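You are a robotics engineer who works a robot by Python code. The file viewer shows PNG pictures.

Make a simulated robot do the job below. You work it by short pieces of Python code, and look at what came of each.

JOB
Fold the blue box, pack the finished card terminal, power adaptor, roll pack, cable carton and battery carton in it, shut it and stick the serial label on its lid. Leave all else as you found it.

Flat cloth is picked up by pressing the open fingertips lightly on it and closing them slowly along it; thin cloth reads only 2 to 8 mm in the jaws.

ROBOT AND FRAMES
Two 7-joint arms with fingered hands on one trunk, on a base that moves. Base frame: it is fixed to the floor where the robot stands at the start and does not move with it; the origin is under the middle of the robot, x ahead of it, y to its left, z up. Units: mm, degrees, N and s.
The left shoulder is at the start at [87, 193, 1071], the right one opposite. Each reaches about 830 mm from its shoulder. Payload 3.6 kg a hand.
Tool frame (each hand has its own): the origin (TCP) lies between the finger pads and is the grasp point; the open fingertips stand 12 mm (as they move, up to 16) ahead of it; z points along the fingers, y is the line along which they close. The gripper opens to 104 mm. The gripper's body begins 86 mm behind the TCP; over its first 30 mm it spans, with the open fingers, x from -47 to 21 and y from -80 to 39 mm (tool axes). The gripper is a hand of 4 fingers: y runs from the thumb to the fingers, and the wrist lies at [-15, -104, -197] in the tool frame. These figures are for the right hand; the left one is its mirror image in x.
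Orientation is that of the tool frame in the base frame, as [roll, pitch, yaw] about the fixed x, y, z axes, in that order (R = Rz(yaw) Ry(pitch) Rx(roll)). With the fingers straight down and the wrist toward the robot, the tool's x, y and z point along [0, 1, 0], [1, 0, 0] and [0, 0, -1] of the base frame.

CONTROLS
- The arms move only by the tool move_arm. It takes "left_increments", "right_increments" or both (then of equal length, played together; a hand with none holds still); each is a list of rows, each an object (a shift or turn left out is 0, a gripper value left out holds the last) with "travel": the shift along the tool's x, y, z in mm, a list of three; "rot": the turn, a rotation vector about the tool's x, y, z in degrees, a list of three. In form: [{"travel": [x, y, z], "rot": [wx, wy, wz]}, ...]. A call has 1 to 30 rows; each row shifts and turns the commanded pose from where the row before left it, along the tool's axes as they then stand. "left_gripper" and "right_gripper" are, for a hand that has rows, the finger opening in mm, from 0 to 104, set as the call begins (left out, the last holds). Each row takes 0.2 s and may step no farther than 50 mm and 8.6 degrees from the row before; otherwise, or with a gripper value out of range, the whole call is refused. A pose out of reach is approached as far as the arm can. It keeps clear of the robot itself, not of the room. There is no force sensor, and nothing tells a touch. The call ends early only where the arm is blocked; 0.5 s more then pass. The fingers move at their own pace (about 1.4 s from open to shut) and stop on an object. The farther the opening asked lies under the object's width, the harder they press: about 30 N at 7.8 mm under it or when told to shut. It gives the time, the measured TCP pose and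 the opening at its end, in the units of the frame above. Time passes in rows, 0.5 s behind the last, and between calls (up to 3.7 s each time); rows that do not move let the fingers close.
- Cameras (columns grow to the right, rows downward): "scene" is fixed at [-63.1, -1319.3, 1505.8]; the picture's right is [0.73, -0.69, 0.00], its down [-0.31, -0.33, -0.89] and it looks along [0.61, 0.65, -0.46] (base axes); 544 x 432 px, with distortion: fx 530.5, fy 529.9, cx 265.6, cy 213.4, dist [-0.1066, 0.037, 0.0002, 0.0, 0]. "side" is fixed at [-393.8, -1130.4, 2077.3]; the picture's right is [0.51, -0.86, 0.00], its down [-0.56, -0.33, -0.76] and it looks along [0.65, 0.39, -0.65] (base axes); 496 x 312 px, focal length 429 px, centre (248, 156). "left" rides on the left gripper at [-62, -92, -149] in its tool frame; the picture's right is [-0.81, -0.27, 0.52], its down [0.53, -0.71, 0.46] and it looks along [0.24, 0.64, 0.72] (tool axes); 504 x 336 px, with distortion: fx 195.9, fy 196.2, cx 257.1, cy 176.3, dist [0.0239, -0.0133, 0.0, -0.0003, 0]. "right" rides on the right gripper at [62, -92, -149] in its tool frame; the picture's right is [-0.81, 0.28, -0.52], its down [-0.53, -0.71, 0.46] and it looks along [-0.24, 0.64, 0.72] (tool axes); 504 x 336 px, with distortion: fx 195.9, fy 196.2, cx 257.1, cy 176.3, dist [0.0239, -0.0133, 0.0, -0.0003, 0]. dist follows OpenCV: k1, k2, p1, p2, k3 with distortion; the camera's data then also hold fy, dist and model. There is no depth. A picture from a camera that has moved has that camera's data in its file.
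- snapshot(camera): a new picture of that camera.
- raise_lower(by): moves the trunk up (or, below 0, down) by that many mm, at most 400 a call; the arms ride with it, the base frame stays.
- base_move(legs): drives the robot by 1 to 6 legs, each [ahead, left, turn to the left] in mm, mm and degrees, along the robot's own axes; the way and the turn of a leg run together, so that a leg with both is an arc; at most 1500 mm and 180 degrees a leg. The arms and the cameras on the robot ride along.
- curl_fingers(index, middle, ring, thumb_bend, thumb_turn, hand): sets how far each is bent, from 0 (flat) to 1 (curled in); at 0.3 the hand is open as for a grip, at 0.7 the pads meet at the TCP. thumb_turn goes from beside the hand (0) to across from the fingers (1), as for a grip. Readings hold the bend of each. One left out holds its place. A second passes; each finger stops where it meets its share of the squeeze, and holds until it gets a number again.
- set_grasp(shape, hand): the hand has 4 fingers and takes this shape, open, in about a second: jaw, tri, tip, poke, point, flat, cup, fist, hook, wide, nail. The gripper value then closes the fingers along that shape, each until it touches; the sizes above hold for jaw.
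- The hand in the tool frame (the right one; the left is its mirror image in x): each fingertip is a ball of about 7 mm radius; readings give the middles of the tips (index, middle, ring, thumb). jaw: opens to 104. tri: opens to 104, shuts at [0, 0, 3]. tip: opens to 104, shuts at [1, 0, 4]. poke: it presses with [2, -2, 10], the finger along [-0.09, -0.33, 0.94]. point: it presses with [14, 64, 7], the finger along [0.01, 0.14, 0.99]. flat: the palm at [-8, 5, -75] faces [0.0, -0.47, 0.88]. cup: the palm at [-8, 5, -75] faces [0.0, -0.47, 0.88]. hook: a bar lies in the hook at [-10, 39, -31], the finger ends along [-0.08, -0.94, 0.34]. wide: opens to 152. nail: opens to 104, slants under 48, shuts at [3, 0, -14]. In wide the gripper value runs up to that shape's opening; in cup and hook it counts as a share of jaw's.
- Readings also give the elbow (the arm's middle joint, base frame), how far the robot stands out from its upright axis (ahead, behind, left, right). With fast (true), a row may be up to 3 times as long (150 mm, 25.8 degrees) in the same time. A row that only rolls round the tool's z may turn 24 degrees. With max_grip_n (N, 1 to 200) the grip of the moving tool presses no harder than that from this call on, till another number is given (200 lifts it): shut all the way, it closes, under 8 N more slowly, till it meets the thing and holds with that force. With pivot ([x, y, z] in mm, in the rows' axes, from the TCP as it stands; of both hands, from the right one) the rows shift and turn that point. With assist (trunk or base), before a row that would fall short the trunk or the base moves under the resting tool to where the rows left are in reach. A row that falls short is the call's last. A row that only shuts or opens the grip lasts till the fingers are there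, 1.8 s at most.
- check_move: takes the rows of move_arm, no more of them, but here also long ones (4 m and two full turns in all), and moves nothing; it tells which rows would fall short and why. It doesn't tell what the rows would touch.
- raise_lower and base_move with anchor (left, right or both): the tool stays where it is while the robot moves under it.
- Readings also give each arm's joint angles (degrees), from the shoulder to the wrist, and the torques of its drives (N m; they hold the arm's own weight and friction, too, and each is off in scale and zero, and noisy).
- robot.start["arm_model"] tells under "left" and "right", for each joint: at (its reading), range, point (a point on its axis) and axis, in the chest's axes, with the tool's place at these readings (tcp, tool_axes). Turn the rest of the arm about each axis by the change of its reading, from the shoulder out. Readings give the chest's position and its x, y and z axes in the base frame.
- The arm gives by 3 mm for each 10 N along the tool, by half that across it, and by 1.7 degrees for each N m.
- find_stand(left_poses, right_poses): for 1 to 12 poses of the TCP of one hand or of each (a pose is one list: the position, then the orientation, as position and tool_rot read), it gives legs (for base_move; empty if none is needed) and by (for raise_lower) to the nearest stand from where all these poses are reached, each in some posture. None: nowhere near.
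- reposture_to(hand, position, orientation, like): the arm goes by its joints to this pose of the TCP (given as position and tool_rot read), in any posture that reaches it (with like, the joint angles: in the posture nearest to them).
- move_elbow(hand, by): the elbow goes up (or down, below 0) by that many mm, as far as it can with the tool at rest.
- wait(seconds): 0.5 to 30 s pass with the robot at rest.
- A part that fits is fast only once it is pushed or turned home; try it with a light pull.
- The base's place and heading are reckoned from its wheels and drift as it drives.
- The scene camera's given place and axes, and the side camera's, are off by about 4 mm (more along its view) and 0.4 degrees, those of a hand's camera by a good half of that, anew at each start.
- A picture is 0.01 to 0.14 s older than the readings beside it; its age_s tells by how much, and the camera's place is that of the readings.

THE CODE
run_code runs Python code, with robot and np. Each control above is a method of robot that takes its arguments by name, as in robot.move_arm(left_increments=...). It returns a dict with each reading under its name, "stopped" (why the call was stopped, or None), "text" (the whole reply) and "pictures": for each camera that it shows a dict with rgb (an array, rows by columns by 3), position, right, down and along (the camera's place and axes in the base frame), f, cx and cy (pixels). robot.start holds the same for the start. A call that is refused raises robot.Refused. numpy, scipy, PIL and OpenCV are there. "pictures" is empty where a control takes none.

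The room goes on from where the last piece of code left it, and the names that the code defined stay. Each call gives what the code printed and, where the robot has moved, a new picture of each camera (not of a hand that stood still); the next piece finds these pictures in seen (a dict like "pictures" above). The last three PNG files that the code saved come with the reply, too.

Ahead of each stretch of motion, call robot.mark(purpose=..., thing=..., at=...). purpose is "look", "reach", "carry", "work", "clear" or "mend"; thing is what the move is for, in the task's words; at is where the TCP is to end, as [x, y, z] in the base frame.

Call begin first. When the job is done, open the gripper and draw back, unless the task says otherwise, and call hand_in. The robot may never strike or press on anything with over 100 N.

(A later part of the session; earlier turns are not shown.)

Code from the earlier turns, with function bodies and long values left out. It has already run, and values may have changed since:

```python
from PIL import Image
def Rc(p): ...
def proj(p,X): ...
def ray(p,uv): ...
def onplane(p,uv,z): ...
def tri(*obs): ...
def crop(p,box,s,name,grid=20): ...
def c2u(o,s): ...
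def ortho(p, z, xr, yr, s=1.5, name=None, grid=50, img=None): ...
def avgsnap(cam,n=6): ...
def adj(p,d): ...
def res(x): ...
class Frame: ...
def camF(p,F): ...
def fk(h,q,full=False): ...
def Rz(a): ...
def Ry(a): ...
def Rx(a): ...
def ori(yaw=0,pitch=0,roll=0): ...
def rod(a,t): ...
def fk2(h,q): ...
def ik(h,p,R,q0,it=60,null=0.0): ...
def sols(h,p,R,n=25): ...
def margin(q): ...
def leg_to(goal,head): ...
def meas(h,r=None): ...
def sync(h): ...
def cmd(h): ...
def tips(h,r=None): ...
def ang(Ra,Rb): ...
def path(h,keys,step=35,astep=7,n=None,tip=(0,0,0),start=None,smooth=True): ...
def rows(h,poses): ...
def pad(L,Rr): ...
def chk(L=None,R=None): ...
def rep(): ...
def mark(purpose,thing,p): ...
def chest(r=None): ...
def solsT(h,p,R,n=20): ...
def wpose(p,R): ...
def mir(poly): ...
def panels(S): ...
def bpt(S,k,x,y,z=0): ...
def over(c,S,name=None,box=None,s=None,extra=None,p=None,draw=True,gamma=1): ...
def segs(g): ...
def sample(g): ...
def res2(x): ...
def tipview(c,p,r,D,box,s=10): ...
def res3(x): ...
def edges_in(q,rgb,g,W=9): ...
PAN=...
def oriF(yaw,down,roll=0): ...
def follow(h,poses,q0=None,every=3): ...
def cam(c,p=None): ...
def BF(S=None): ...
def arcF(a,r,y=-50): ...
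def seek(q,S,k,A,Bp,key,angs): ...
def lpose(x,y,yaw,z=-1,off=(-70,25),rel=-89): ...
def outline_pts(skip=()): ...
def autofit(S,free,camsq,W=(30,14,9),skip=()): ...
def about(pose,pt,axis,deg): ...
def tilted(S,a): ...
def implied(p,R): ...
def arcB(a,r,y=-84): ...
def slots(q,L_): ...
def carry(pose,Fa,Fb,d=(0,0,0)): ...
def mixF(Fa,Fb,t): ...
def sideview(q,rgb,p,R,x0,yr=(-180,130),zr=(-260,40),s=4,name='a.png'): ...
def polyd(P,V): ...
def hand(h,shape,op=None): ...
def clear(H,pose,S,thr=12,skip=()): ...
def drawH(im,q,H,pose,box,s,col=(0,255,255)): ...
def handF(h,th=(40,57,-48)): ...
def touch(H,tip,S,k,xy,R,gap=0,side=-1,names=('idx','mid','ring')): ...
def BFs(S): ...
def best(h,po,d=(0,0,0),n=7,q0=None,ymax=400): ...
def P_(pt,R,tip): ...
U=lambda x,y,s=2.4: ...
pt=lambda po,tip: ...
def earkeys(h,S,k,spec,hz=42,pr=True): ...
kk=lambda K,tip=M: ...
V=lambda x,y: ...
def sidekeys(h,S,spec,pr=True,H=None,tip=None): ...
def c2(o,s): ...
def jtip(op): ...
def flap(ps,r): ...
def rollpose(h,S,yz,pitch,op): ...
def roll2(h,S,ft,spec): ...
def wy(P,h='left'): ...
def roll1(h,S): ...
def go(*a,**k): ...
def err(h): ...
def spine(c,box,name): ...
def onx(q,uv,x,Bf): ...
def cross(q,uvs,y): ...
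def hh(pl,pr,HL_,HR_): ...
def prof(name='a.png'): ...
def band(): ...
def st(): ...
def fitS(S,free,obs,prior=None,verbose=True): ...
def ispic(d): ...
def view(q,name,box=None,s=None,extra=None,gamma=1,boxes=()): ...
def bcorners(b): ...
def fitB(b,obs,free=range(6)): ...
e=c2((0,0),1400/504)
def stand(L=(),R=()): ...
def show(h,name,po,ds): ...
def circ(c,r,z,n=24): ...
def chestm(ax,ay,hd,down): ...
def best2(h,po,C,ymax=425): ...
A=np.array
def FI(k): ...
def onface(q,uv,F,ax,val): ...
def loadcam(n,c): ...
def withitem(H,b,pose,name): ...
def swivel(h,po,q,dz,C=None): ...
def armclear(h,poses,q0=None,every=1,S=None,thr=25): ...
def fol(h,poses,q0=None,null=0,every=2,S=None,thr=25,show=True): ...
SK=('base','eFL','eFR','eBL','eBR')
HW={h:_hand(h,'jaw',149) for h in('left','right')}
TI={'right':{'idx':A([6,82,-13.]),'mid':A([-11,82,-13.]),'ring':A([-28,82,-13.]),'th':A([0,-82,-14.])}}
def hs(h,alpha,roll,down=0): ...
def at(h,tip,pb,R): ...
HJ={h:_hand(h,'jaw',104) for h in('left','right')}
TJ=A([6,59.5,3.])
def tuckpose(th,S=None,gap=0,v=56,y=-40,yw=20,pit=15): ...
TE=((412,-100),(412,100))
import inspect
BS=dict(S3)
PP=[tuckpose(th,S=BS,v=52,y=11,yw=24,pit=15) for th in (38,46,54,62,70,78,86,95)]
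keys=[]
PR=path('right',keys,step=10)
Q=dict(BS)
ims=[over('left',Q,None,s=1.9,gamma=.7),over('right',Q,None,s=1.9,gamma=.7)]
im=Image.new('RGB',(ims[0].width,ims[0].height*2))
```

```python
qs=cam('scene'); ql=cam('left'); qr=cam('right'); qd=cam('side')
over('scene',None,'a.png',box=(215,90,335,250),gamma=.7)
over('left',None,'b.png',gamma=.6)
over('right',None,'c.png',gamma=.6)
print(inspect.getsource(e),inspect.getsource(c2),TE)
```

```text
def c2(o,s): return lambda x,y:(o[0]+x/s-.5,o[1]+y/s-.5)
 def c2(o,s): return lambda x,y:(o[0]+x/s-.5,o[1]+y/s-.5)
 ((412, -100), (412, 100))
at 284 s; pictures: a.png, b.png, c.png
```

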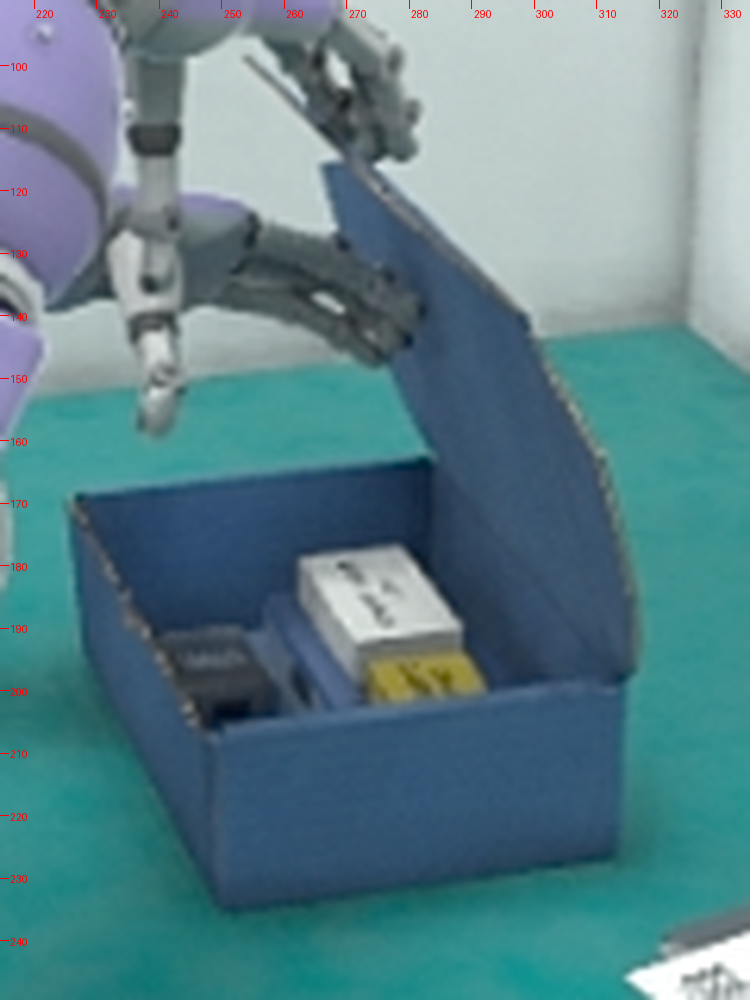

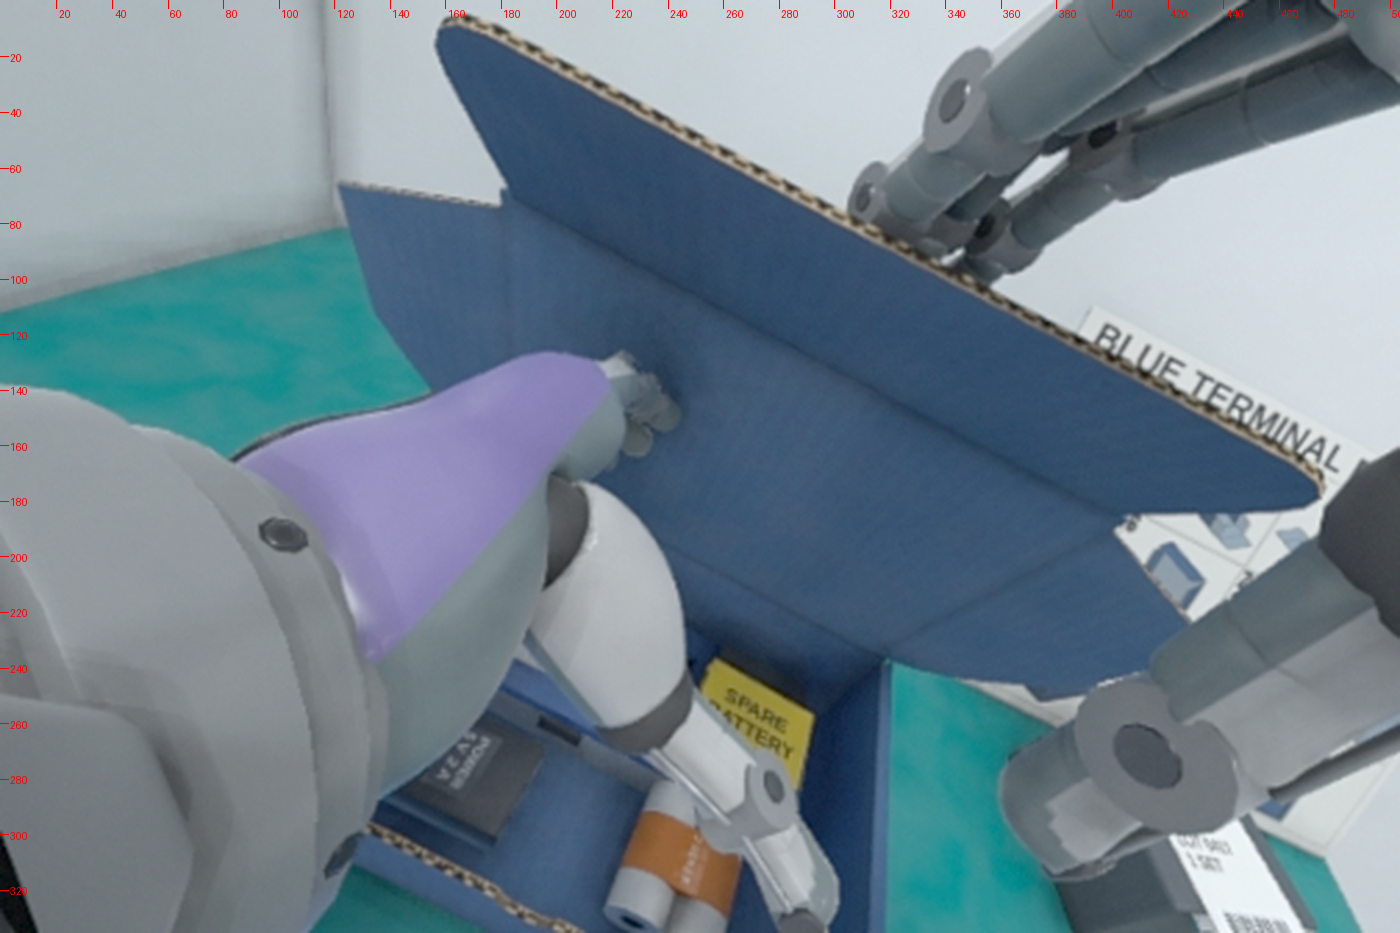

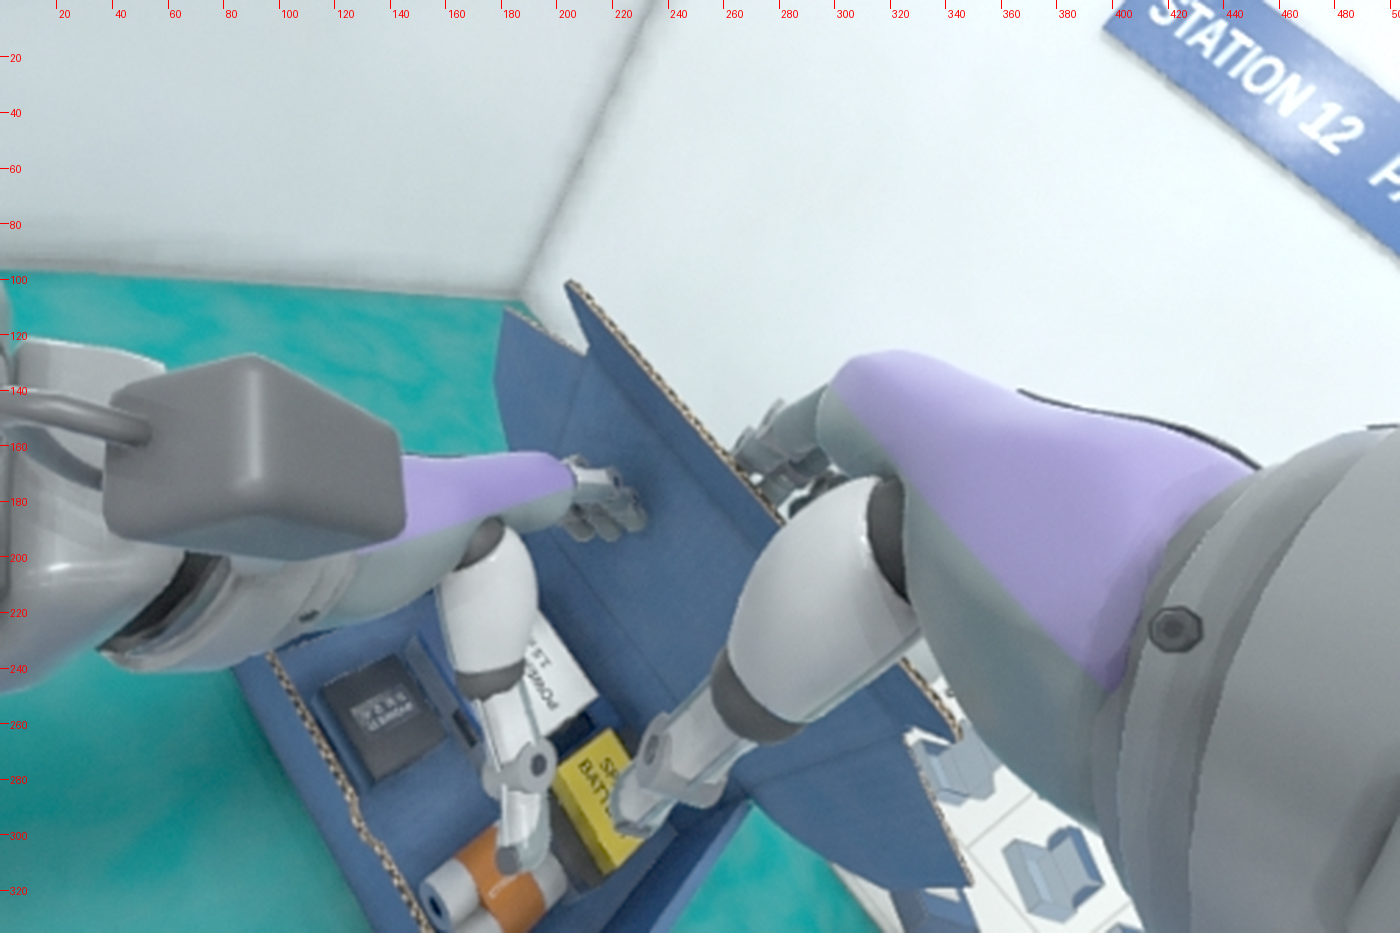

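```python
s_=c2((215,90),6.25)
obs=[(qs,'SR',(-88,-133,-2),s_(222,910)),(qs,'SR',(88,-133,-2),s_(616,856)),(qs,'SR',(88,-214,-2),s_(626,683)),(qs,'IL',(84,222),s_(430,459)),(qs,'SL',(-88,214,-2),s_(72,497)),
(ql,'dL',(330,122),e(500,206)),(ql,'dL',(303,193.5),e(339,186)),(ql,'dL',(243,193.5),e(374,310)),(ql,'dR',(330,-122),e(1114,528)),(ql,'dR',(168,-122),e(888,660)),
(ql,'tuck',TE,e(600,98)),(ql,'tuck',TE,e(1200,420)),(ql,'tuck',TE,e(900,255)),
(qr,'dL',(303,193.5),e(505,310)),(qr,'dL',(330,122),e(586,356)),(qr,'dR',(303,-193.5),e(968,884)),(qr,'dR',(330,-122),e(905,745)),(qr,'dR',(168,-122),e(750,800)),(qr,'tuck',TE,e(660,395)),(qr,'tuck',TE,e(915,675)),
(qr,'F',((-167,-120),(-167,120)),e(300,705)),(qr,'F',((-167,-120),(-167,120)),e(410,905)),(ql,'F',((-167,-120),(-167,120)),e(420,850))]
S4=fitS({**BS,'x':135,'yaw':-3,'lid':20,'tuck':35},['x','y','yaw','B','lid','tuck','dL','dR','F'],obs)
ims=[over('left',S4,None,s=1.9,gamma=.7),over('right',S4,None,s=1.9,gamma=.7)]
im=Image.new('RGB',(ims[0].width,ims[0].height*2)); im.paste(ims[0],(0,0)); im.paste(ims[1],(0,ims[0].height)); im.save('c.png')
over('scene',S4,'a.png',box=(180,60,400,260))
print(clear(HJ['right'],meas('right'),S4,thr=10,skip=SK),clear(HW['left'],meas('left'),S4,thr=25,skip=SK))
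```

```text
{'x': 131.7, 'y': -21.9, 'yaw': -3.5, 'B': 88.5, 'lid': 17.0, 'tuck': 34.1, 'dL': 1.1, 'dR': 3.3, 'F': 87.4} res [-0.3, 0.9, 0.6, 0.3, 0.4, 0.7, -0.6, 0.3, 0.0, -0.8, 2.0, 0.4, -0.2, -0.1, -0.2, -0.3, 2.0, 1.8, -3.4, -0.8, -0.4, -0.6, 0.7, 0.0, -1.3, 0.2, -0.2, 1.3, 0.4, -0.9, -4.8, -2.7, -4.1, -1.0, 2.2, -0.4, -1.2, 1.5]
['idx-tuck -2@386,10', 'mid-tuck 4@379,-5', 'ring-tuck 9@372,-19'] ['idx-lid -1@280,43', 'mid-lid 8@268,51', 'ring-lid 17@256,59']
at 284 s; pictures: c.png, a.png
```

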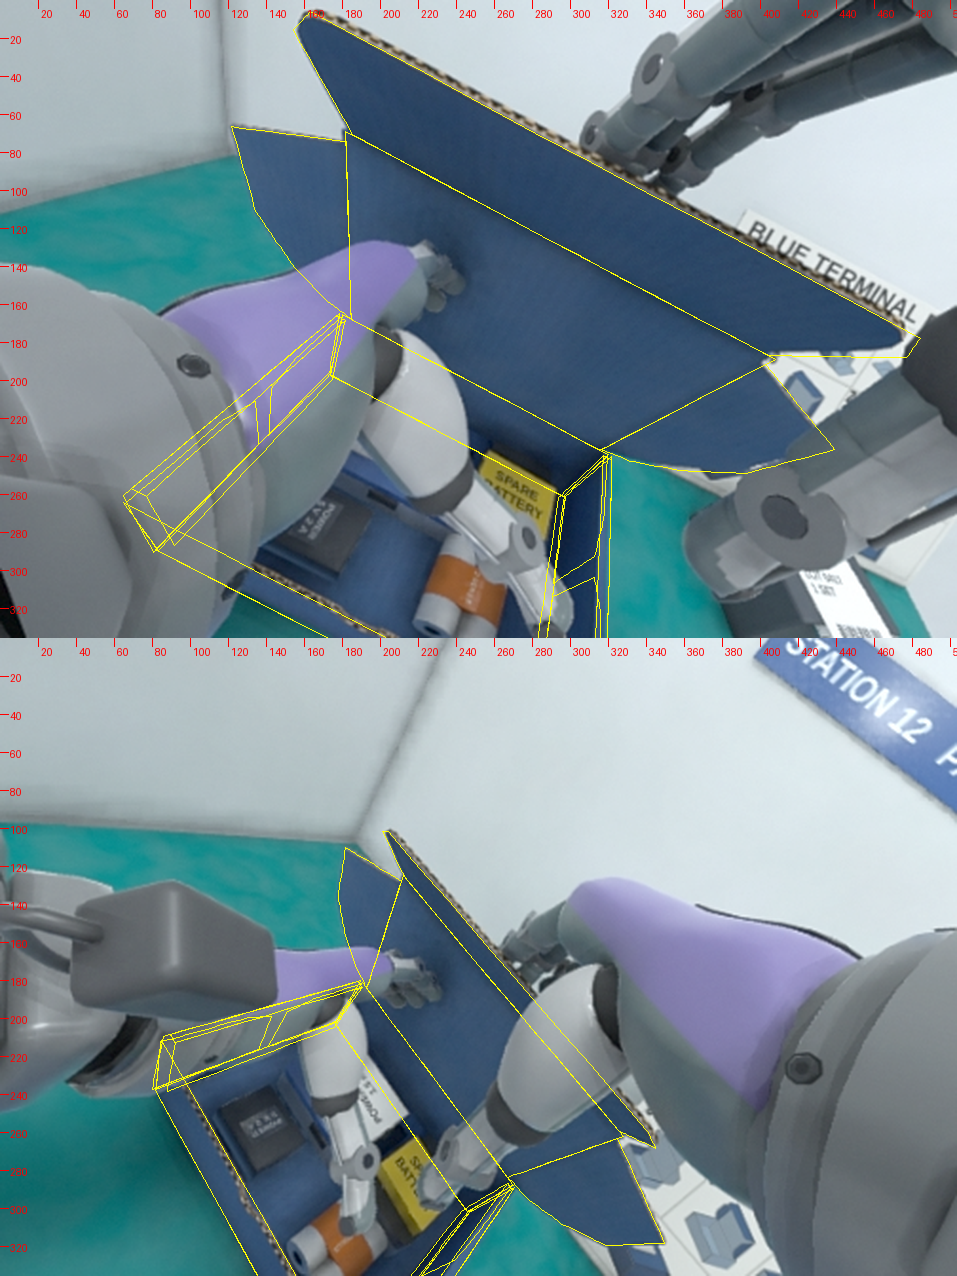

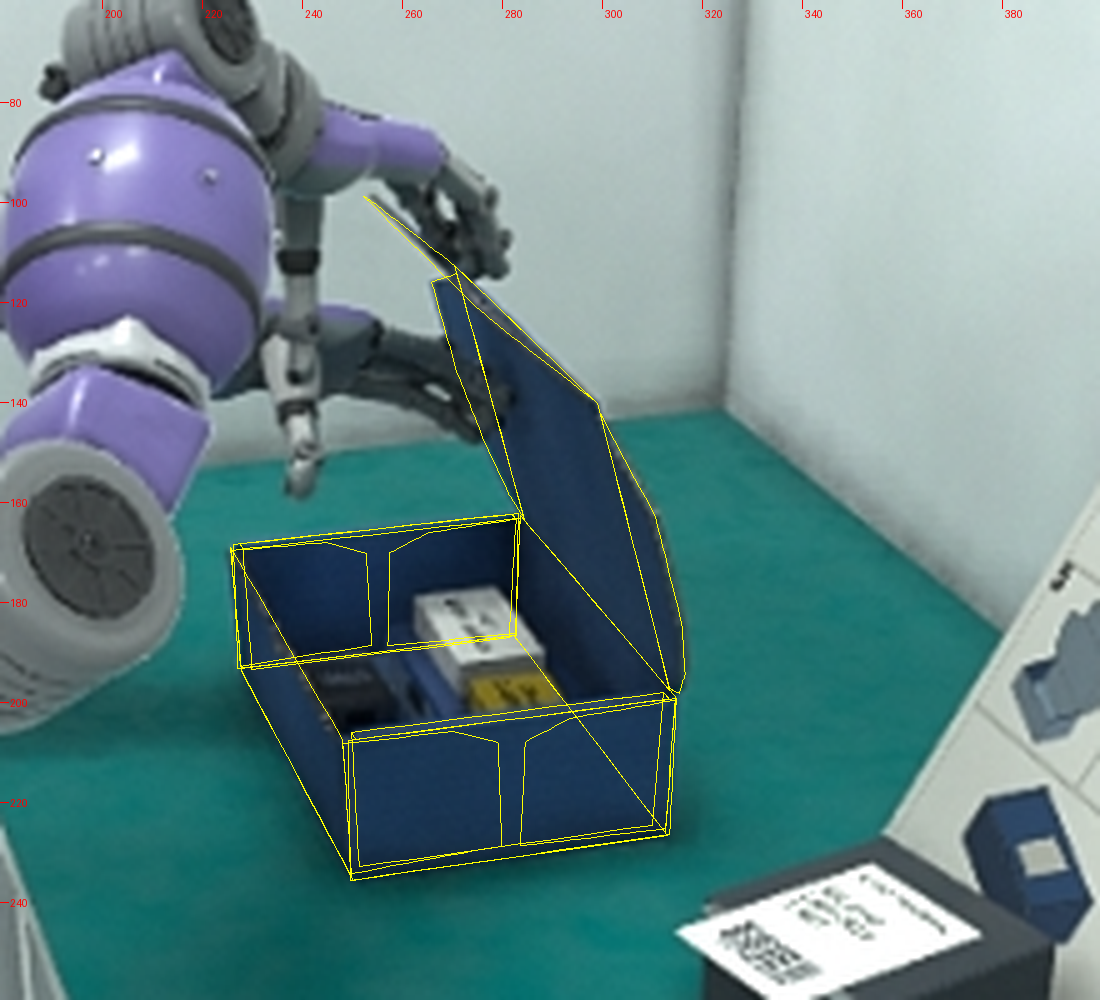

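```python
BS=dict(S4); B=BFs(BS); yb=BS['yaw']
N,P,r_=HW['right']
for n in dict.fromkeys(N):
    m=N==n; print(n,m.sum(),np.round(np.c_[P[m],r_[m]][::max(1,m.sum()//7)]).astype(int).tolist())
print(chest()[0])
```

```text
idx 12 [[9, 33, -73, 11], [9, 39, -67, 11], [8, 45, -61, 11], [8, 51, -56, 10], [8, 57, -50, 10], [8, 63, -44, 10], [8, 63, -44, 10], [7, 67, -38, 10], [7, 71, -32, 9], [7, 74, -25, 9], [6, 78, -19, 8], [6, 82, -13, 8]]
mid 12 [[-11, 36, -73, 11], [-11, 41, -67, 11], [-11, 47, -61, 11], [-11, 52, -56, 10], [-11, 58, -50, 10], [-11, 63, -44, 10], [-11, 63, -44, 10], [-11, 67, -38, 10], [-11, 71, -32, 9], [-11, 74, -25, 9], [-11, 78, -19, 8], [-11, 82, -13, 8]]
ring 13 [[-31, 33, -75, 11], [-31, 38, -70, 11], [-30, 43, -65, 11], [-30, 48, -60, 10], [-30, 53, -54, 10], [-30, 58, -49, 10], [-30, 63, -44, 10], [-30, 63, -44, 10], [-29, 67, -38, 10], [-29, 71, -32, 9], [-29, 74, -25, 9], [-28, 78, -19, 8], [-28, 82, -13, 8]]
thumb 14 [[0, -37, -92, 15], [0, -44, -78, 14], [0, -51, -65, 13], [0, -55, -58, 12], [0, -63, -45, 11], [0, -70, -33, 10], [0, -78, -20, 9]]
palm 26 [[3, 26, -78, 14], [1, 6, -90, 16], [-1, -15, -103, 18], [-3, -27, -111, 20], [-7, -45, -122, 24], [-24, 12, -86, 15], [-21, -8, -99, 17], [-20, -21, -107, 19], [-18, -39, -118, 23]]
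wrist 10 [[-14, -64, -140, 38], [-14, -68, -146, 39], [-14, -73, -153, 40], [-14, -77, -159, 40], [-14, -82, -165, 41], [-15, -86, -172, 42], [-15, -91, -178, 43], [-15, -95, -184, 43], [-15, -100, -191, 44], [-15, -104, -197, 45]]
cam 6 [[30, -80, -150, 12], [37, -84, -151, 14], [44, -87, -152, 17], [52, -91, -154, 19], [59, -94, -155, 22], [66, -98, -156, 24]]
[-426.3 -114.9  483.7]
at 284 s; pictures: none, as the robot has not moved
```

```python
CE=A([-11,55.,-38])
def edgepose(S,lid,th,pit,yw=14,y=0,dz=0,dx=0):
    Q=dict(S); Q['lid']=lid; Q['tuck']=th; p=bpt(Q,'tuck',412,y,-2)+A([dx,0,dz]); R=ori(yb+yw,pit); return (p-R@CE,R),Q
SR0={**BS,'lid':5,'tuck':17}
seq=[(5,17,48,8),(5,30,48,0),(4,45,50,0),(3,60,52,0),(2,75,54,0),(2,88,57,0),(2,98,60,0)]
PP=[]
for lid,th,pit,dz in seq:
    P,Q=edgepose(BS,lid,th,pit,dz=dz); PP.append(P)
    print(th,np.round(P[0]),np.round(P[0]+P[1]@CE),clear(HW['right'],P,Q,thr=14,skip=SK))
PR=path('right',[(PP[0][0]+PP[0][1]@CE,PP[0][1])],tip=CE)
q=fol('right',PR,null=.005); q=fol('right',PP,q0=q,null=.005)
# left dust flap poses
def dustpose(h,S,th,alpha=38,roll=55,down=0,u=110,v=54,gap=0):
    Q=dict(S); k='dL' if h=='left' else 'dR'; s=1 if h=='left' else -1; Q[k]=th
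    return touch(HW[h],TI[h]['idx'],Q,k,(167+u,s*(122+v)),hs(h,alpha,roll,down),gap=gap),Q
SD={**BS,'lid':4,'tuck':60}
for h in('left','right'):
    DP=[]
    for th in (0,20,40,60,80,96):
        P,Q=dustpose(h,SD,th,u=118); DP.append(P); print(h,th,np.round(P[0]),np.round(P[0]+P[1]@TI[h]['idx']),clear(HW[h],P,Q,thr=14,skip=SK))
    P0=path(h,[DP[0]],start=meas(h) if h=='left' else PP[-1])
    qq=fol(h,P0,q0=None if h=='left' else q,null=.005,show=False); fol(h,DP,q0=qq,null=.005,every=1)
```

```text
17 [175. -16. 263.] [185. -25. 329.] ['idx-tuck 7@426,20', 'mid-tuck 7@429,0', 'ring-tuck 7@429,-20']
30 [159. -15. 247.] [169. -24. 314.] ['idx-tuck -0@417,20', 'mid-tuck -0@420,0', 'ring-tuck -1@421,-20']
45 [150. -14. 235.] [158. -23. 302.] ['idx-tuck -0@416,20', 'mid-tuck -0@418,0', 'ring-tuck -1@420,-20']
60 [144. -13. 220.] [150. -23. 287.] ['idx-tuck -0@414,19', 'mid-tuck -0@417,0', 'ring-tuck -1@418,-20']
75 [142. -12. 203.] [145. -23. 270.] ['idx-tuck 0@412,19', 'mid-tuck -0@415,-0', 'ring-tuck -1@417,-20']
88 [142. -11. 186.] [142. -23. 253.] ['idx-tuck 0@410,19', 'mid-tuck -0@413,-0', 'ring-tuck -1@415,-20']
98 [146. -11. 173.] [143. -23. 240.] ['idx-tuck -2@381,25', 'mid-tuck -2@377,9', 'ring-tuck -3@373,-8']
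    0 [106. -42. 260.] [50, 16, -42, 110, 11, -78, 33] [-160. -342.  262.] [] 
    2 [132. -31. 259.] [47, 14, -44, 107, -6, -68, 40] [-175. -331.  246.] [] 
    4 [160. -21. 261.] [44, 10, -45, 100, -25, -58, 50] [-189. -310.  233.] [] 
    5 [175. -16. 263.] [43, 7, -45, 95, -35, -54, 57] [-194. -296.  229.] [] 
  max |elbow y| 342 end [43, 7, -45, 95, -35, -54, 57] [-194. -296.  229.]
    0 [175. -16. 263.] [43, 7, -45, 95, -35, -54, 57] [-194. -296.  229.] [] 
    2 [150. -14. 235.] [37, 7, -47, 97, -44, -52, 63] [-220. -301.  211.] [] 
    4 [142. -12. 203.] [33, 7, -48, 92, -58, -47, 74] [-240. -301.  200.] [] 
    6 [146. -11. 173.] [32, 6, -49, 82, -78, -44, 94] [-246. -296.  197.] [] 
  max |elbow y| 302 end [32, 6, -49, 82, -78, -44, 94] [-246. -296.  197.]
left 0 [187. 122. 188.] [266. 146. 200.] ['idx-dL -0@309,198', 'mid-dL 4@294,208', 'ring-dL 11@272,211']
left 20 [151. 130. 186.] [230. 153. 199.] ['idx-dL -0@305,202', 'mid-dL 6@283,202', 'ring-dL 12@264,207']
left 40 [124. 123. 185.] [202. 147. 197.] ['idx-dL -0@297,194', 'mid-dL 6@279,197', 'ring-dL 12@261,201']
left 60 [104. 109. 184.] [183. 133. 197.] ['idx-dL -0@285,176', 'mid-dL 7@271,183', 'ring-dL 13@257,191']
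left 80 [ 94.  93. 184.] [172. 117. 196.] ['idx-dL -0@285,176', 'mid-dL 9@271,181']
left 96 [ 89.  79. 184.] [168. 102. 196.] ['idx-dL -0@285,176', 'mid-dL 10@271,178']
  max |elbow y| 241 end [53, 27, -26, 58, 85, -48, 11] [-238.  238.  293.]
    0 [187. 122. 188.] [53, 27, -26, 58, 85, -48, 11] [-238.  238.  293.] [] 
    1 [151. 130. 186.] [46, 33, -25, 70, 84, -47, 17] [-275.  261.  280.] [] 
    2 [124. 123. 185.] [41, 37, -25, 79, 83, -45, 22] [-303.  274.  272.] [] 
    3 [104. 109. 184.] [37, 38, -25, 86, 80, -43, 27] [-321.  280.  268.] [] 
    4 [ 94.  93. 184.] [35, 39, -25, 91, 76, -42, 31] [-329.  281.  264.] [] 
    5 [ 89.  79. 184.] [34, 39, -26, 93, 73, -41, 35] [-331.  278.  261.] [] 
  max |elbow y| 281 end [34, 39, -26, 93, 73, -41, 35] [-331.  278.  261.]
right 0 [ 169. -172.  188.] [ 244. -205.  200.] ['idx-dR -0@309,-198', 'mid-dR 4@294,-208', 'ring-dR 11@272,-211']
right 20 [ 133. -175.  186.] [ 208. -208.  199.] ['idx-dR -0@305,-202', 'mid-dR 6@283,-202', 'ring-dR 12@264,-207']
right 40 [ 106. -165.  185.] [ 181. -198.  197.] ['idx-dR -0@297,-194', 'mid-dR 6@279,-197', 'ring-dR 12@261,-201']
right 60 [  88. -149.  184.] [ 164. -182.  197.] ['idx-dR 0@285,-176', 'mid-dR 7@271,-183', 'ring-dR 13@257,-191']
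right 80 [  80. -132.  184.] [ 155. -165.  196.] ['idx-dR -0@285,-176', 'mid-dR 9@271,-181']
right 96 [  77. -117.  184.] [ 153. -150.  196.] ['idx-dR -0@285,-176', 'mid-dR 10@271,-178']
  max |elbow y| 464 end [37, 38, -34, 97, 31, -38, 84] [-222. -464.  264.]
    0 [ 169. -172.  188.] [37, 38, -34, 97, 31, -38, 84] [-222. -464.  264.] [] 
    1 [ 133. -175.  186.] [30, 41, -31, 106, 27, -39, 88] [-248. -479.  257.] [] 
    2 [ 106. -165.  185.] [25, 40, -30, 112, 22, -42, 91] [-266. -480.  248.] [] 
    3 [  88. -149.  184.] [23, 38, -30, 115, 18, -45, 93] [-274. -471.  238.] [] 
    4 [  80. -132.  184.] [23, 35, -30, 116, 14, -47, 93] [-276. -458.  229.] [] 
    5 [  77. -117.  184.] [23, 33, -31, 116, 12, -49, 94] [-275. -446.  222.] [] 
  max |elbow y| 480 end [23, 33, -31, 116, 12, -49, 94] [-275. -446.  222.]
at 284 s; pictures: none, as the robot has not moved
```

```python
RD_L=hs('left',38,55); TLi=TI['left']['idx']
p0=cmd('left')[0]+cmd('left')[1]@TLi
kl=[(p0+A([-12,45,3]),hs('left',32,55)),(A([185,150,196]),hs('left',36,55)),(A([212,200,199]),RD_L)]
PL=path('left',kl,step=32,tip=TLi)
hov=edgepose(BS,5,17,48,dz=8)[0]
c0=cmd('right')[0]+cmd('right')[1]@CE
PR=path('right',[(c0+A([14,2,14]),ori(yb+24,22)),(hov[0]+hov[1]@CE,hov[1])],tip=CE,n=len(PL))
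print(len(PL),len(PR),np.round(c0))
for a,b in zip(PL,PR):
    print(np.round(a[0]+a[1]@TLi),np.round(b[0]+b[1]@CE),hh(a,b,HW['left'],HW['right']),clear(HW['left'],a,BS,thr=12,skip=SK),clear(HW['right'],b,SR0,thr=6,skip=SK))
fol('left',PL,null=.005); chk(L=PL,R=PR)
```

```text
7 7 [137. -37. 312.]
[179.  41. 191.] [145. -36. 322.] cam-cam 60 ['idx-lid 6@286,66'] ['mid-tuck 4@402,2', 'ring-tuck -3@399,-13']
[176.  64. 192.] [152. -35. 326.] cam-cam 80 ['idx-lid 10@288,89'] ['idx-tuck -0@408,18', 'mid-tuck -7@406,2', 'ring-tuck -9@409,-16']
[177.  91. 194.] [159. -33. 327.] cam-cam 98 ['idx-lid 11@290,115', 'idx-dL 12@290,116'] ['idx-tuck -8@409,19', 'mid-tuck -6@412,1', 'ring-tuck -4@415,-18']
[180. 121. 195.] [166. -32. 328.] cam-cam 120 ['idx-dL 8@290,146'] ['idx-tuck -3@414,19', 'mid-tuck -1@418,0', 'ring-tuck 1@421,-19']
[185. 149. 196.] [173. -30. 329.] cam-cam 144 ['idx-dL 4@291,175', 'mid-dL 11@278,184'] ['idx-tuck 1@419,18', 'mid-tuck 3@422,-0', 'ring-tuck 5@425,-20']
[195. 175. 197.] [179. -28. 329.] thumb-cam 158 ['idx-dL -1@290,201', 'mid-dL 11@277,210'] ['idx-tuck 5@423,19', 'mid-tuck 6@426,-0']
[212. 200. 199.] [185. -25. 329.] thumb-cam 164 [] []
    0 [108.   1. 179.] [28, 20, -23, 101, 31, -47, 62] [-327.  192.  208.] [] 
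    2 [100.  61. 181.] [32, 34, -24, 95, 59, -42, 45] [-329.  257.  244.] [] 
    4 [107. 123. 184.] [36, 39, -23, 86, 79, -43, 27] [-324.  281.  268.] [] 
    6 [133. 176. 187.] [44, 37, -22, 68, 91, -50, 10] [-290.  279.  286.] [] 
  max |elbow y| 283 end [44, 37, -22, 68, 91, -50, 10] [-290.  279.  286.]
check: every row is in reach
at 284 s; pictures: scene, side
```

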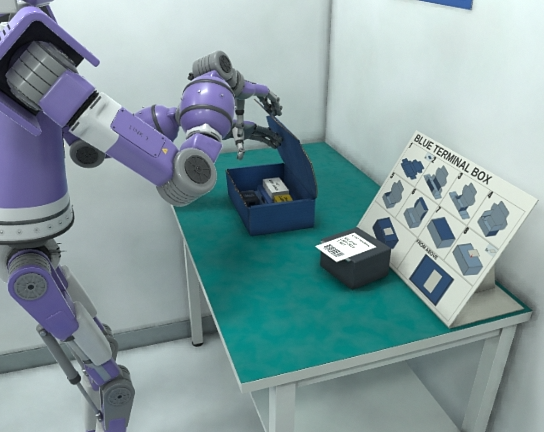

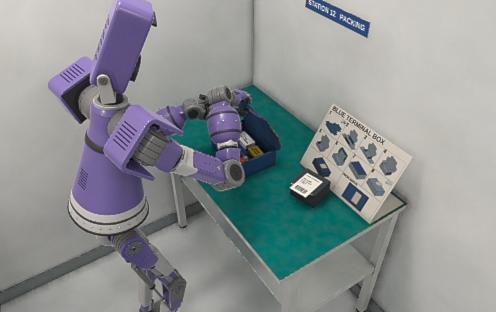

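```python
kl=[(p0+A([-16,42,3]),hs('left',32,55)),(A([172,150,196]),hs('left',36,55)),(A([205,203,199]),RD_L)]
PL=path('left',kl,step=32,tip=TLi)
PR=path('right',[(c0+A([16,2,17]),ori(yb+24,22)),(hov[0]+hov[1]@CE,hov[1])],tip=CE,n=len(PL))
mark('mend','blue box tuck flap',PR[-1][0])
r=go(L=PL,R=PR,rg=149)
def both(S,name='c.png',g=.7,**k):
    ims=[over('left',S,None,s=1.9,gamma=g,**k),over('right',S,None,s=1.9,gamma=g,**k)]
    im=Image.new('RGB',(ims[0].width,ims[0].height*2)); im.paste(ims[0],(0,0)); im.paste(ims[1],(0,ims[0].height)); im.save(name)
both(SR0); over('scene',SR0,'a.png',box=(180,60,400,260))
```

```text
t 286.8 stopped: None
  left T [127.3 178.3 185.8] err [ 1.1 -1.  -0.9] 0.3 q [43, 37, -19, 70, 89, -52, 11] elb [-297.  281.  281.] open 150.2
     tips [[206.6, 202.0, 199.5], [203.8, 210.3, 183.9], [201.9, 221.8, 172.2], [44.9, 173.4, 193.3]]
  right T [173.9 -14.  265.2] err [-0.7  1.9  2.4] 0.1 q [44, 8, -46, 96, -35, -55, 58] elb [-188. -298.  235.] open 150.1
     tips [[216.6, -0.7, 334.1], [221.7, -16.2, 334.3], [221.4, -32.8, 336.0], [109.4, -26.1, 213.4]]
at 287 s; pictures: scene, right, left, side, c.png, a.png
```

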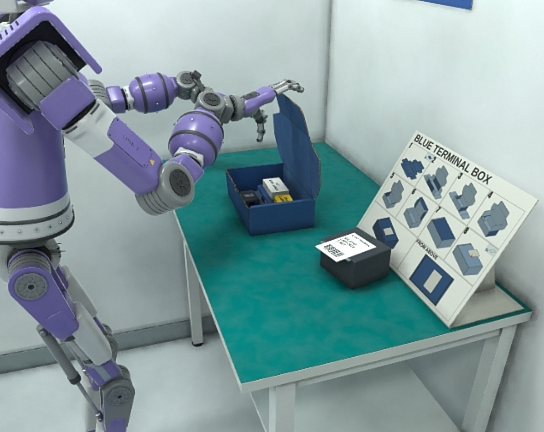

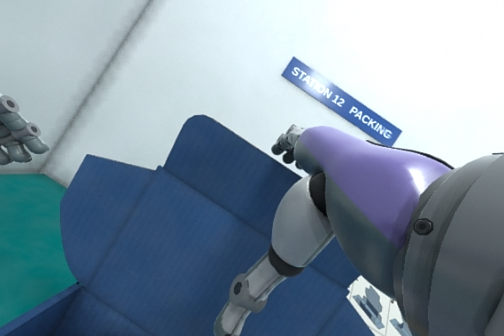

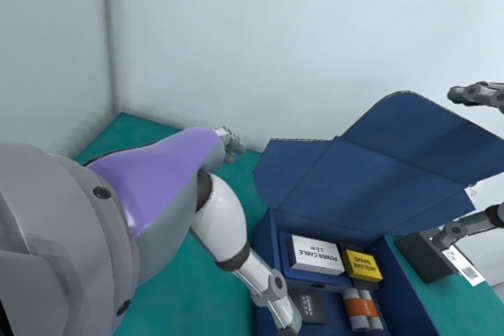

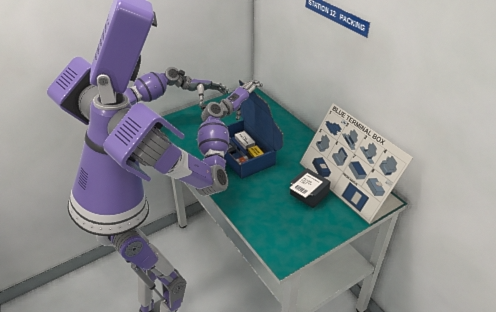

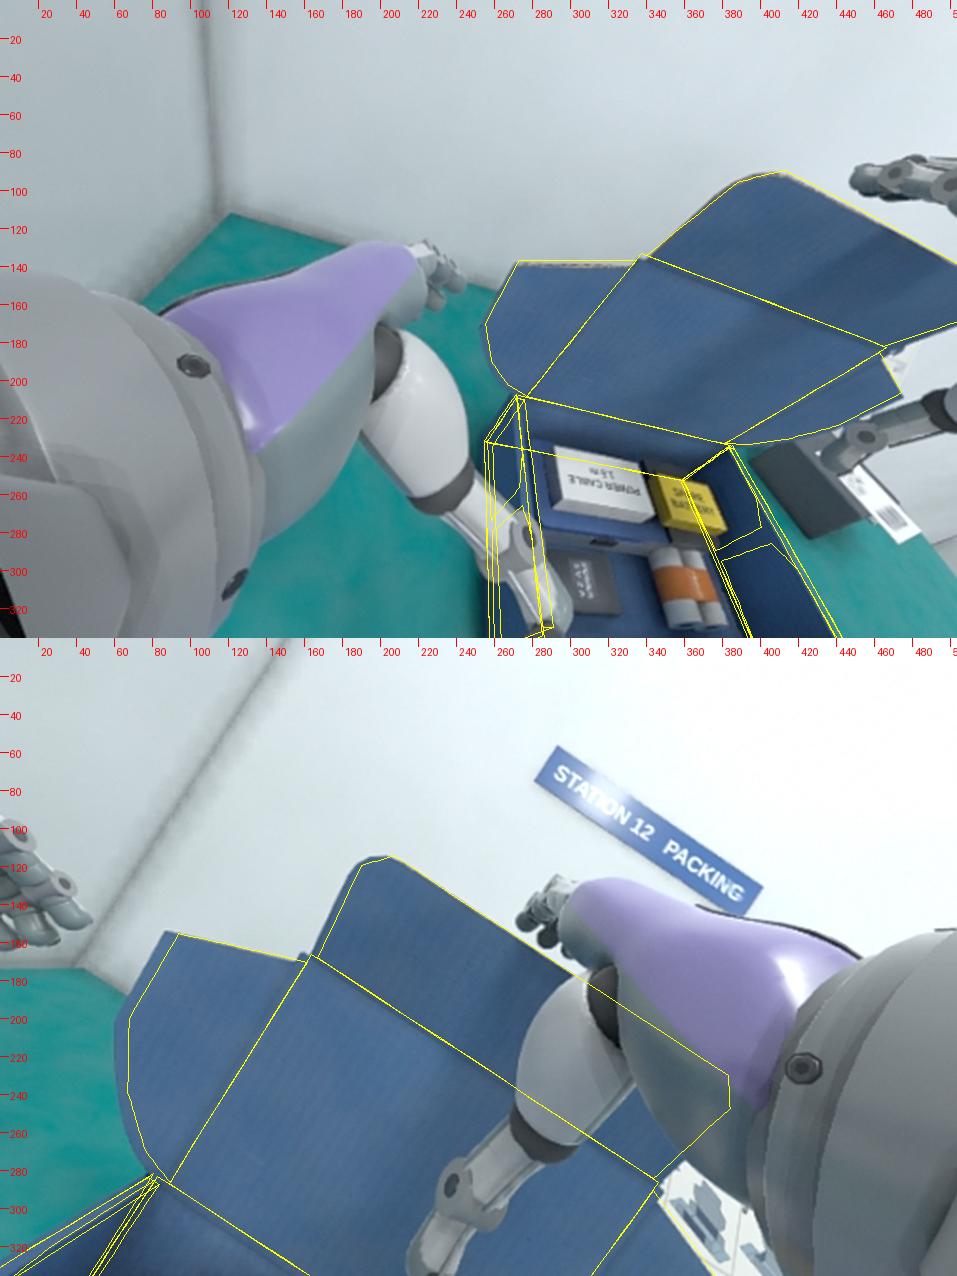

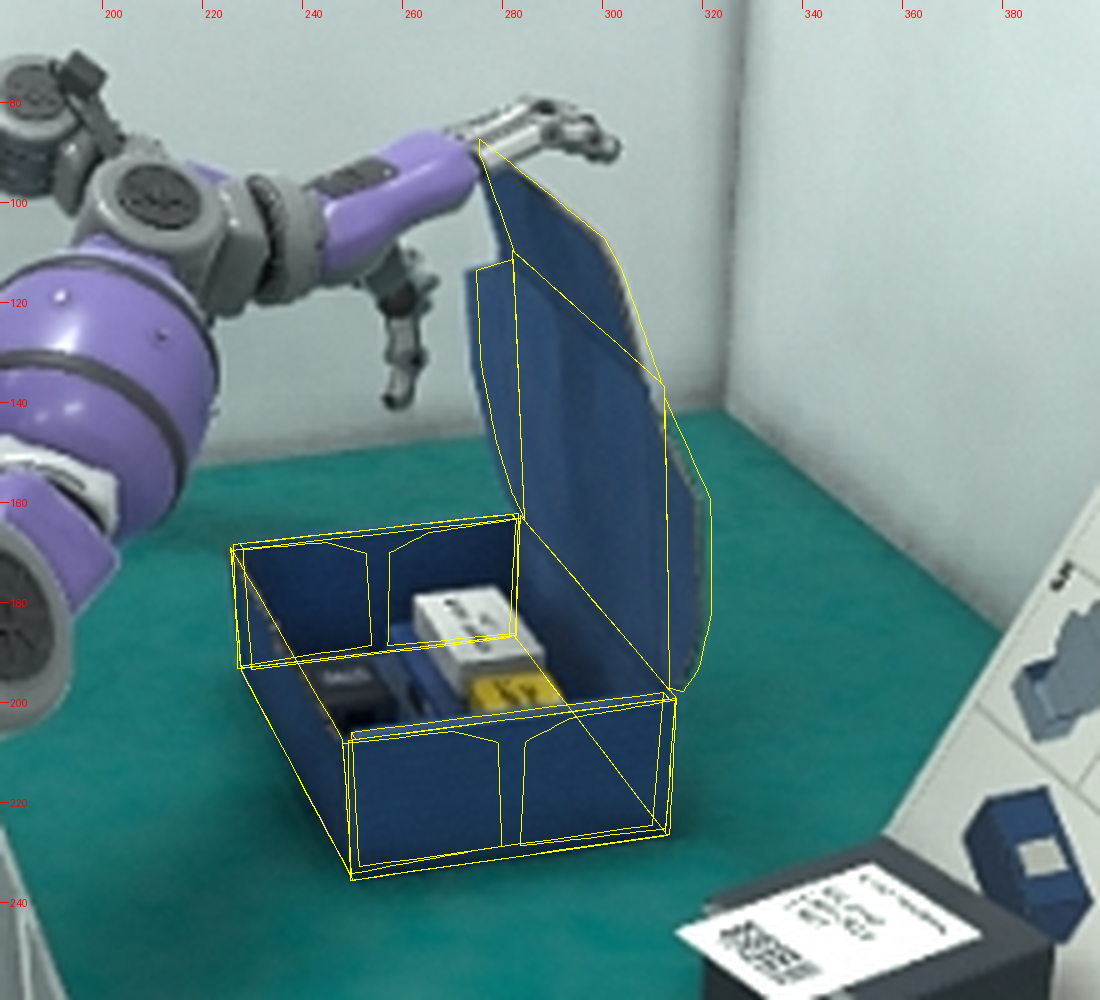

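```python
def ek(lid,th,pit,dz=0): 
    P,Q=edgepose(BS,lid,th,pit,dz=dz); return (P[0]+P[1]@CE,P[1])
keys=[ek(6,19,48,-2),ek(6,32,49,-4),ek(5,46,51,-5),ek(4,60,53,-5)]
PR=path('right',keys,step=12,tip=CE)
mark('work','blue box tuck flap',PR[-1][0])
r=go(R=PR)
Q={**BS,'lid':4,'tuck':60}
both(Q); over('scene',Q,'a.png',box=(180,60,400,260))
```

```text
t 288.5 stopped: None
  left T [126.6 178.7 185.7] err [ 0.4 -0.6 -1. ] 0.3 q [43, 37, -19, 70, 89, -52, 11] elb [-295.  281.  280.] open 150.2
     tips [[205.9, 202.5, 199.4], [203.1, 210.8, 183.8], [201.1, 222.2, 172.1], [44.2, 173.8, 193.2]]
  right T [139.5 -10.3 220.6] err [-1.8  2.1  6.4] 1.0 q [35, 9, -50, 95, -53, -51, 72] elb [-227. -306.  205.] open 150.0
     tips [[174.5, 3.1, 296.9], [180.2, -14.4, 294.1], [178.9, -31.0, 296.6], [80.5, -21.1, 162.3]]
at 289 s; pictures: scene, right, side, c.png, a.png
```

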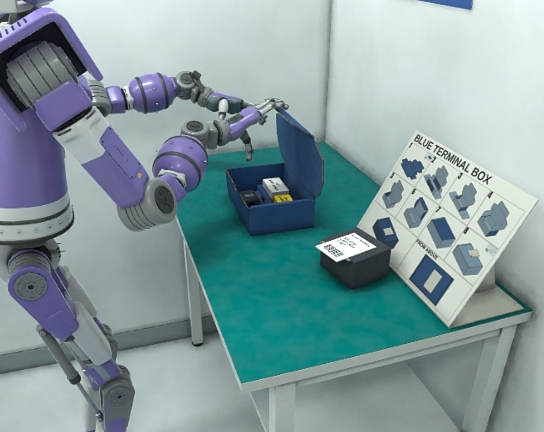

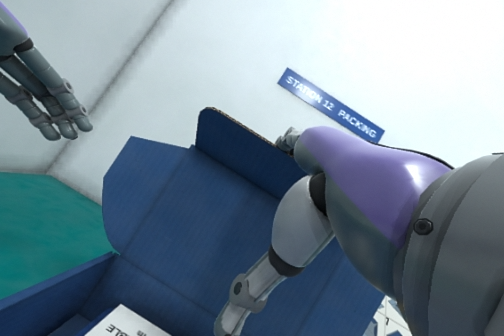

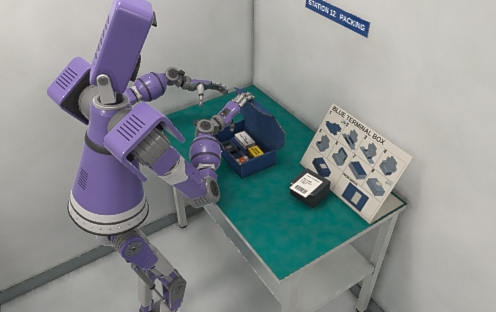

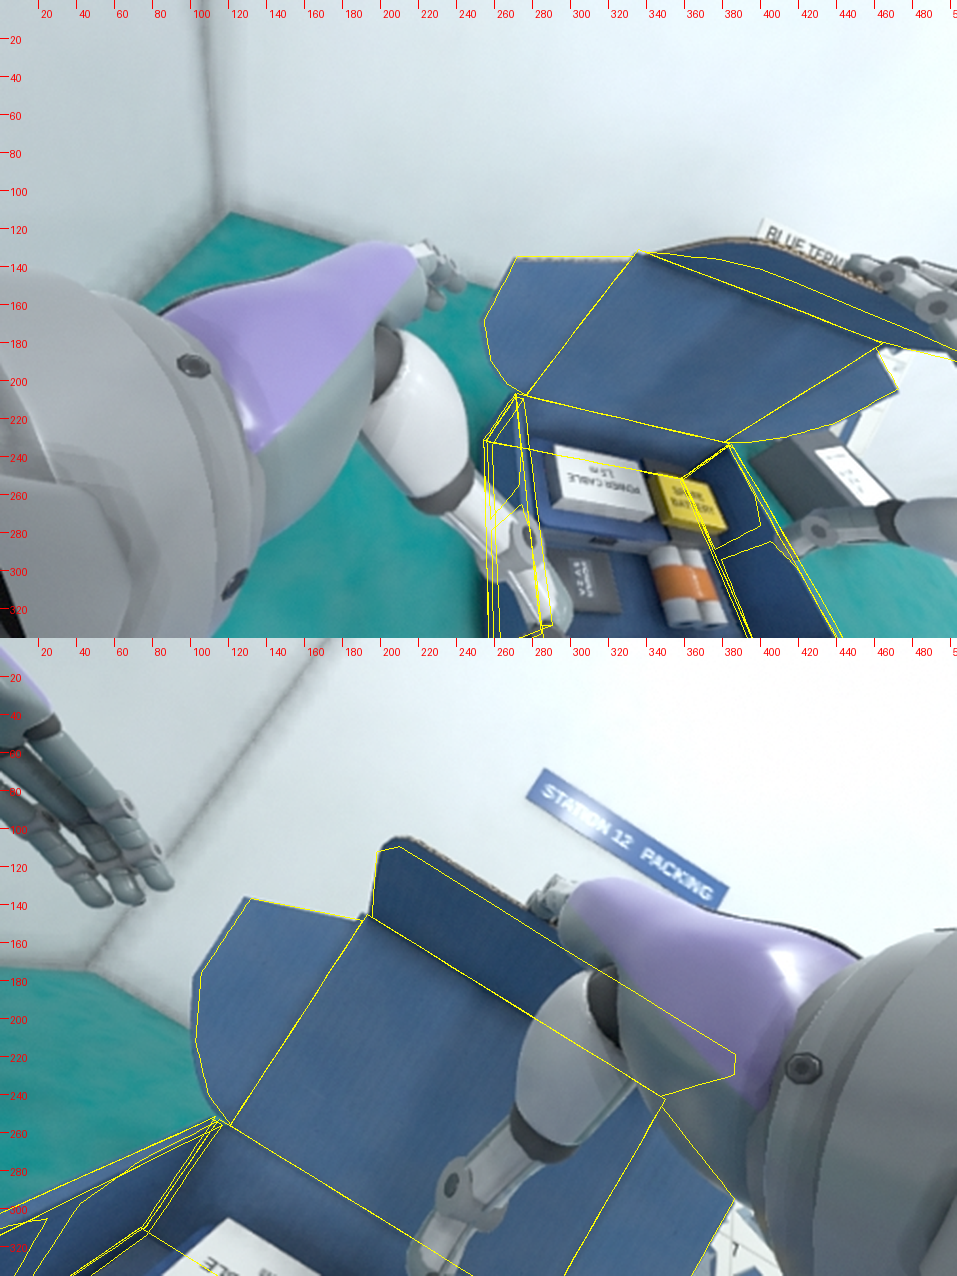

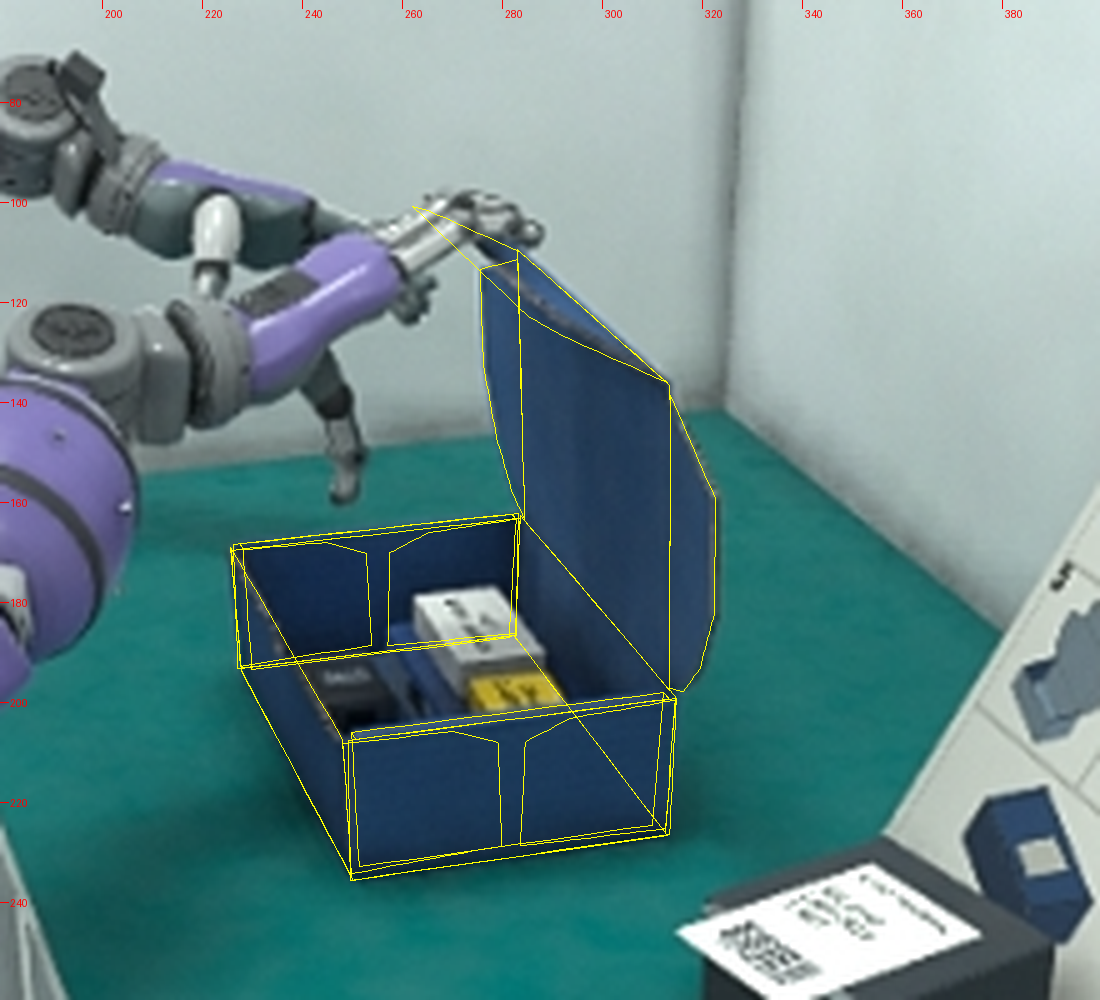

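```python
keys=[ek(4,75,56,-8),ek(3,88,59,-10),ek(3,99,63,-11)]
PR=path('right',keys,step=12,tip=CE)
Q={**BS,'lid':3,'tuck':99}
print(clear(HW['right'],PR[-1],Q,thr=25,skip=SK), np.round(PR[-1][0]+PR[-1][1]@TI['right']['th']))
fol('right',PR,null=.005,show=False)
mark('work','blue box tuck flap',PR[-1][0])
r=go(R=PR)
both(Q); over('scene',Q,'a.png',box=(180,60,400,260))
```

```text
['idx-tuck -10@411,19', 'mid-tuck -10@407,1', 'ring-tuck -10@409,-18'] [ 98. -19.  93.]
  max |elbow y| 309 end [34, 7, -55, 77, -83, -48, 104] [-235. -299.  202.]
t 290.6 stopped: None
  left T [127.4 179.2 186.3] err [ 1.3 -0.1 -0.4] 0.3 q [43, 37, -19, 70, 89, -52, 11] elb [-296.  275.  278.] open 150.2
     tips [[206.8, 203.0, 200.0], [204.0, 211.3, 184.4], [202.0, 222.7, 172.7], [45.0, 174.3, 193.8]]
  right T [147.4 -10.1 164.8] err [ 0.4 -0.1  5.1] 0.5 q [34, 7, -54, 77, -83, -48, 104] elb [-235. -297.  200.] open 150.2
     tips [[170.2, 0.2, 243.3], [174.7, -16.7, 244.3], [173.9, -32.6, 245.7], [98.7, -19.5, 97.4]]
at 291 s; pictures: scene, right, side, c.png, a.png
```

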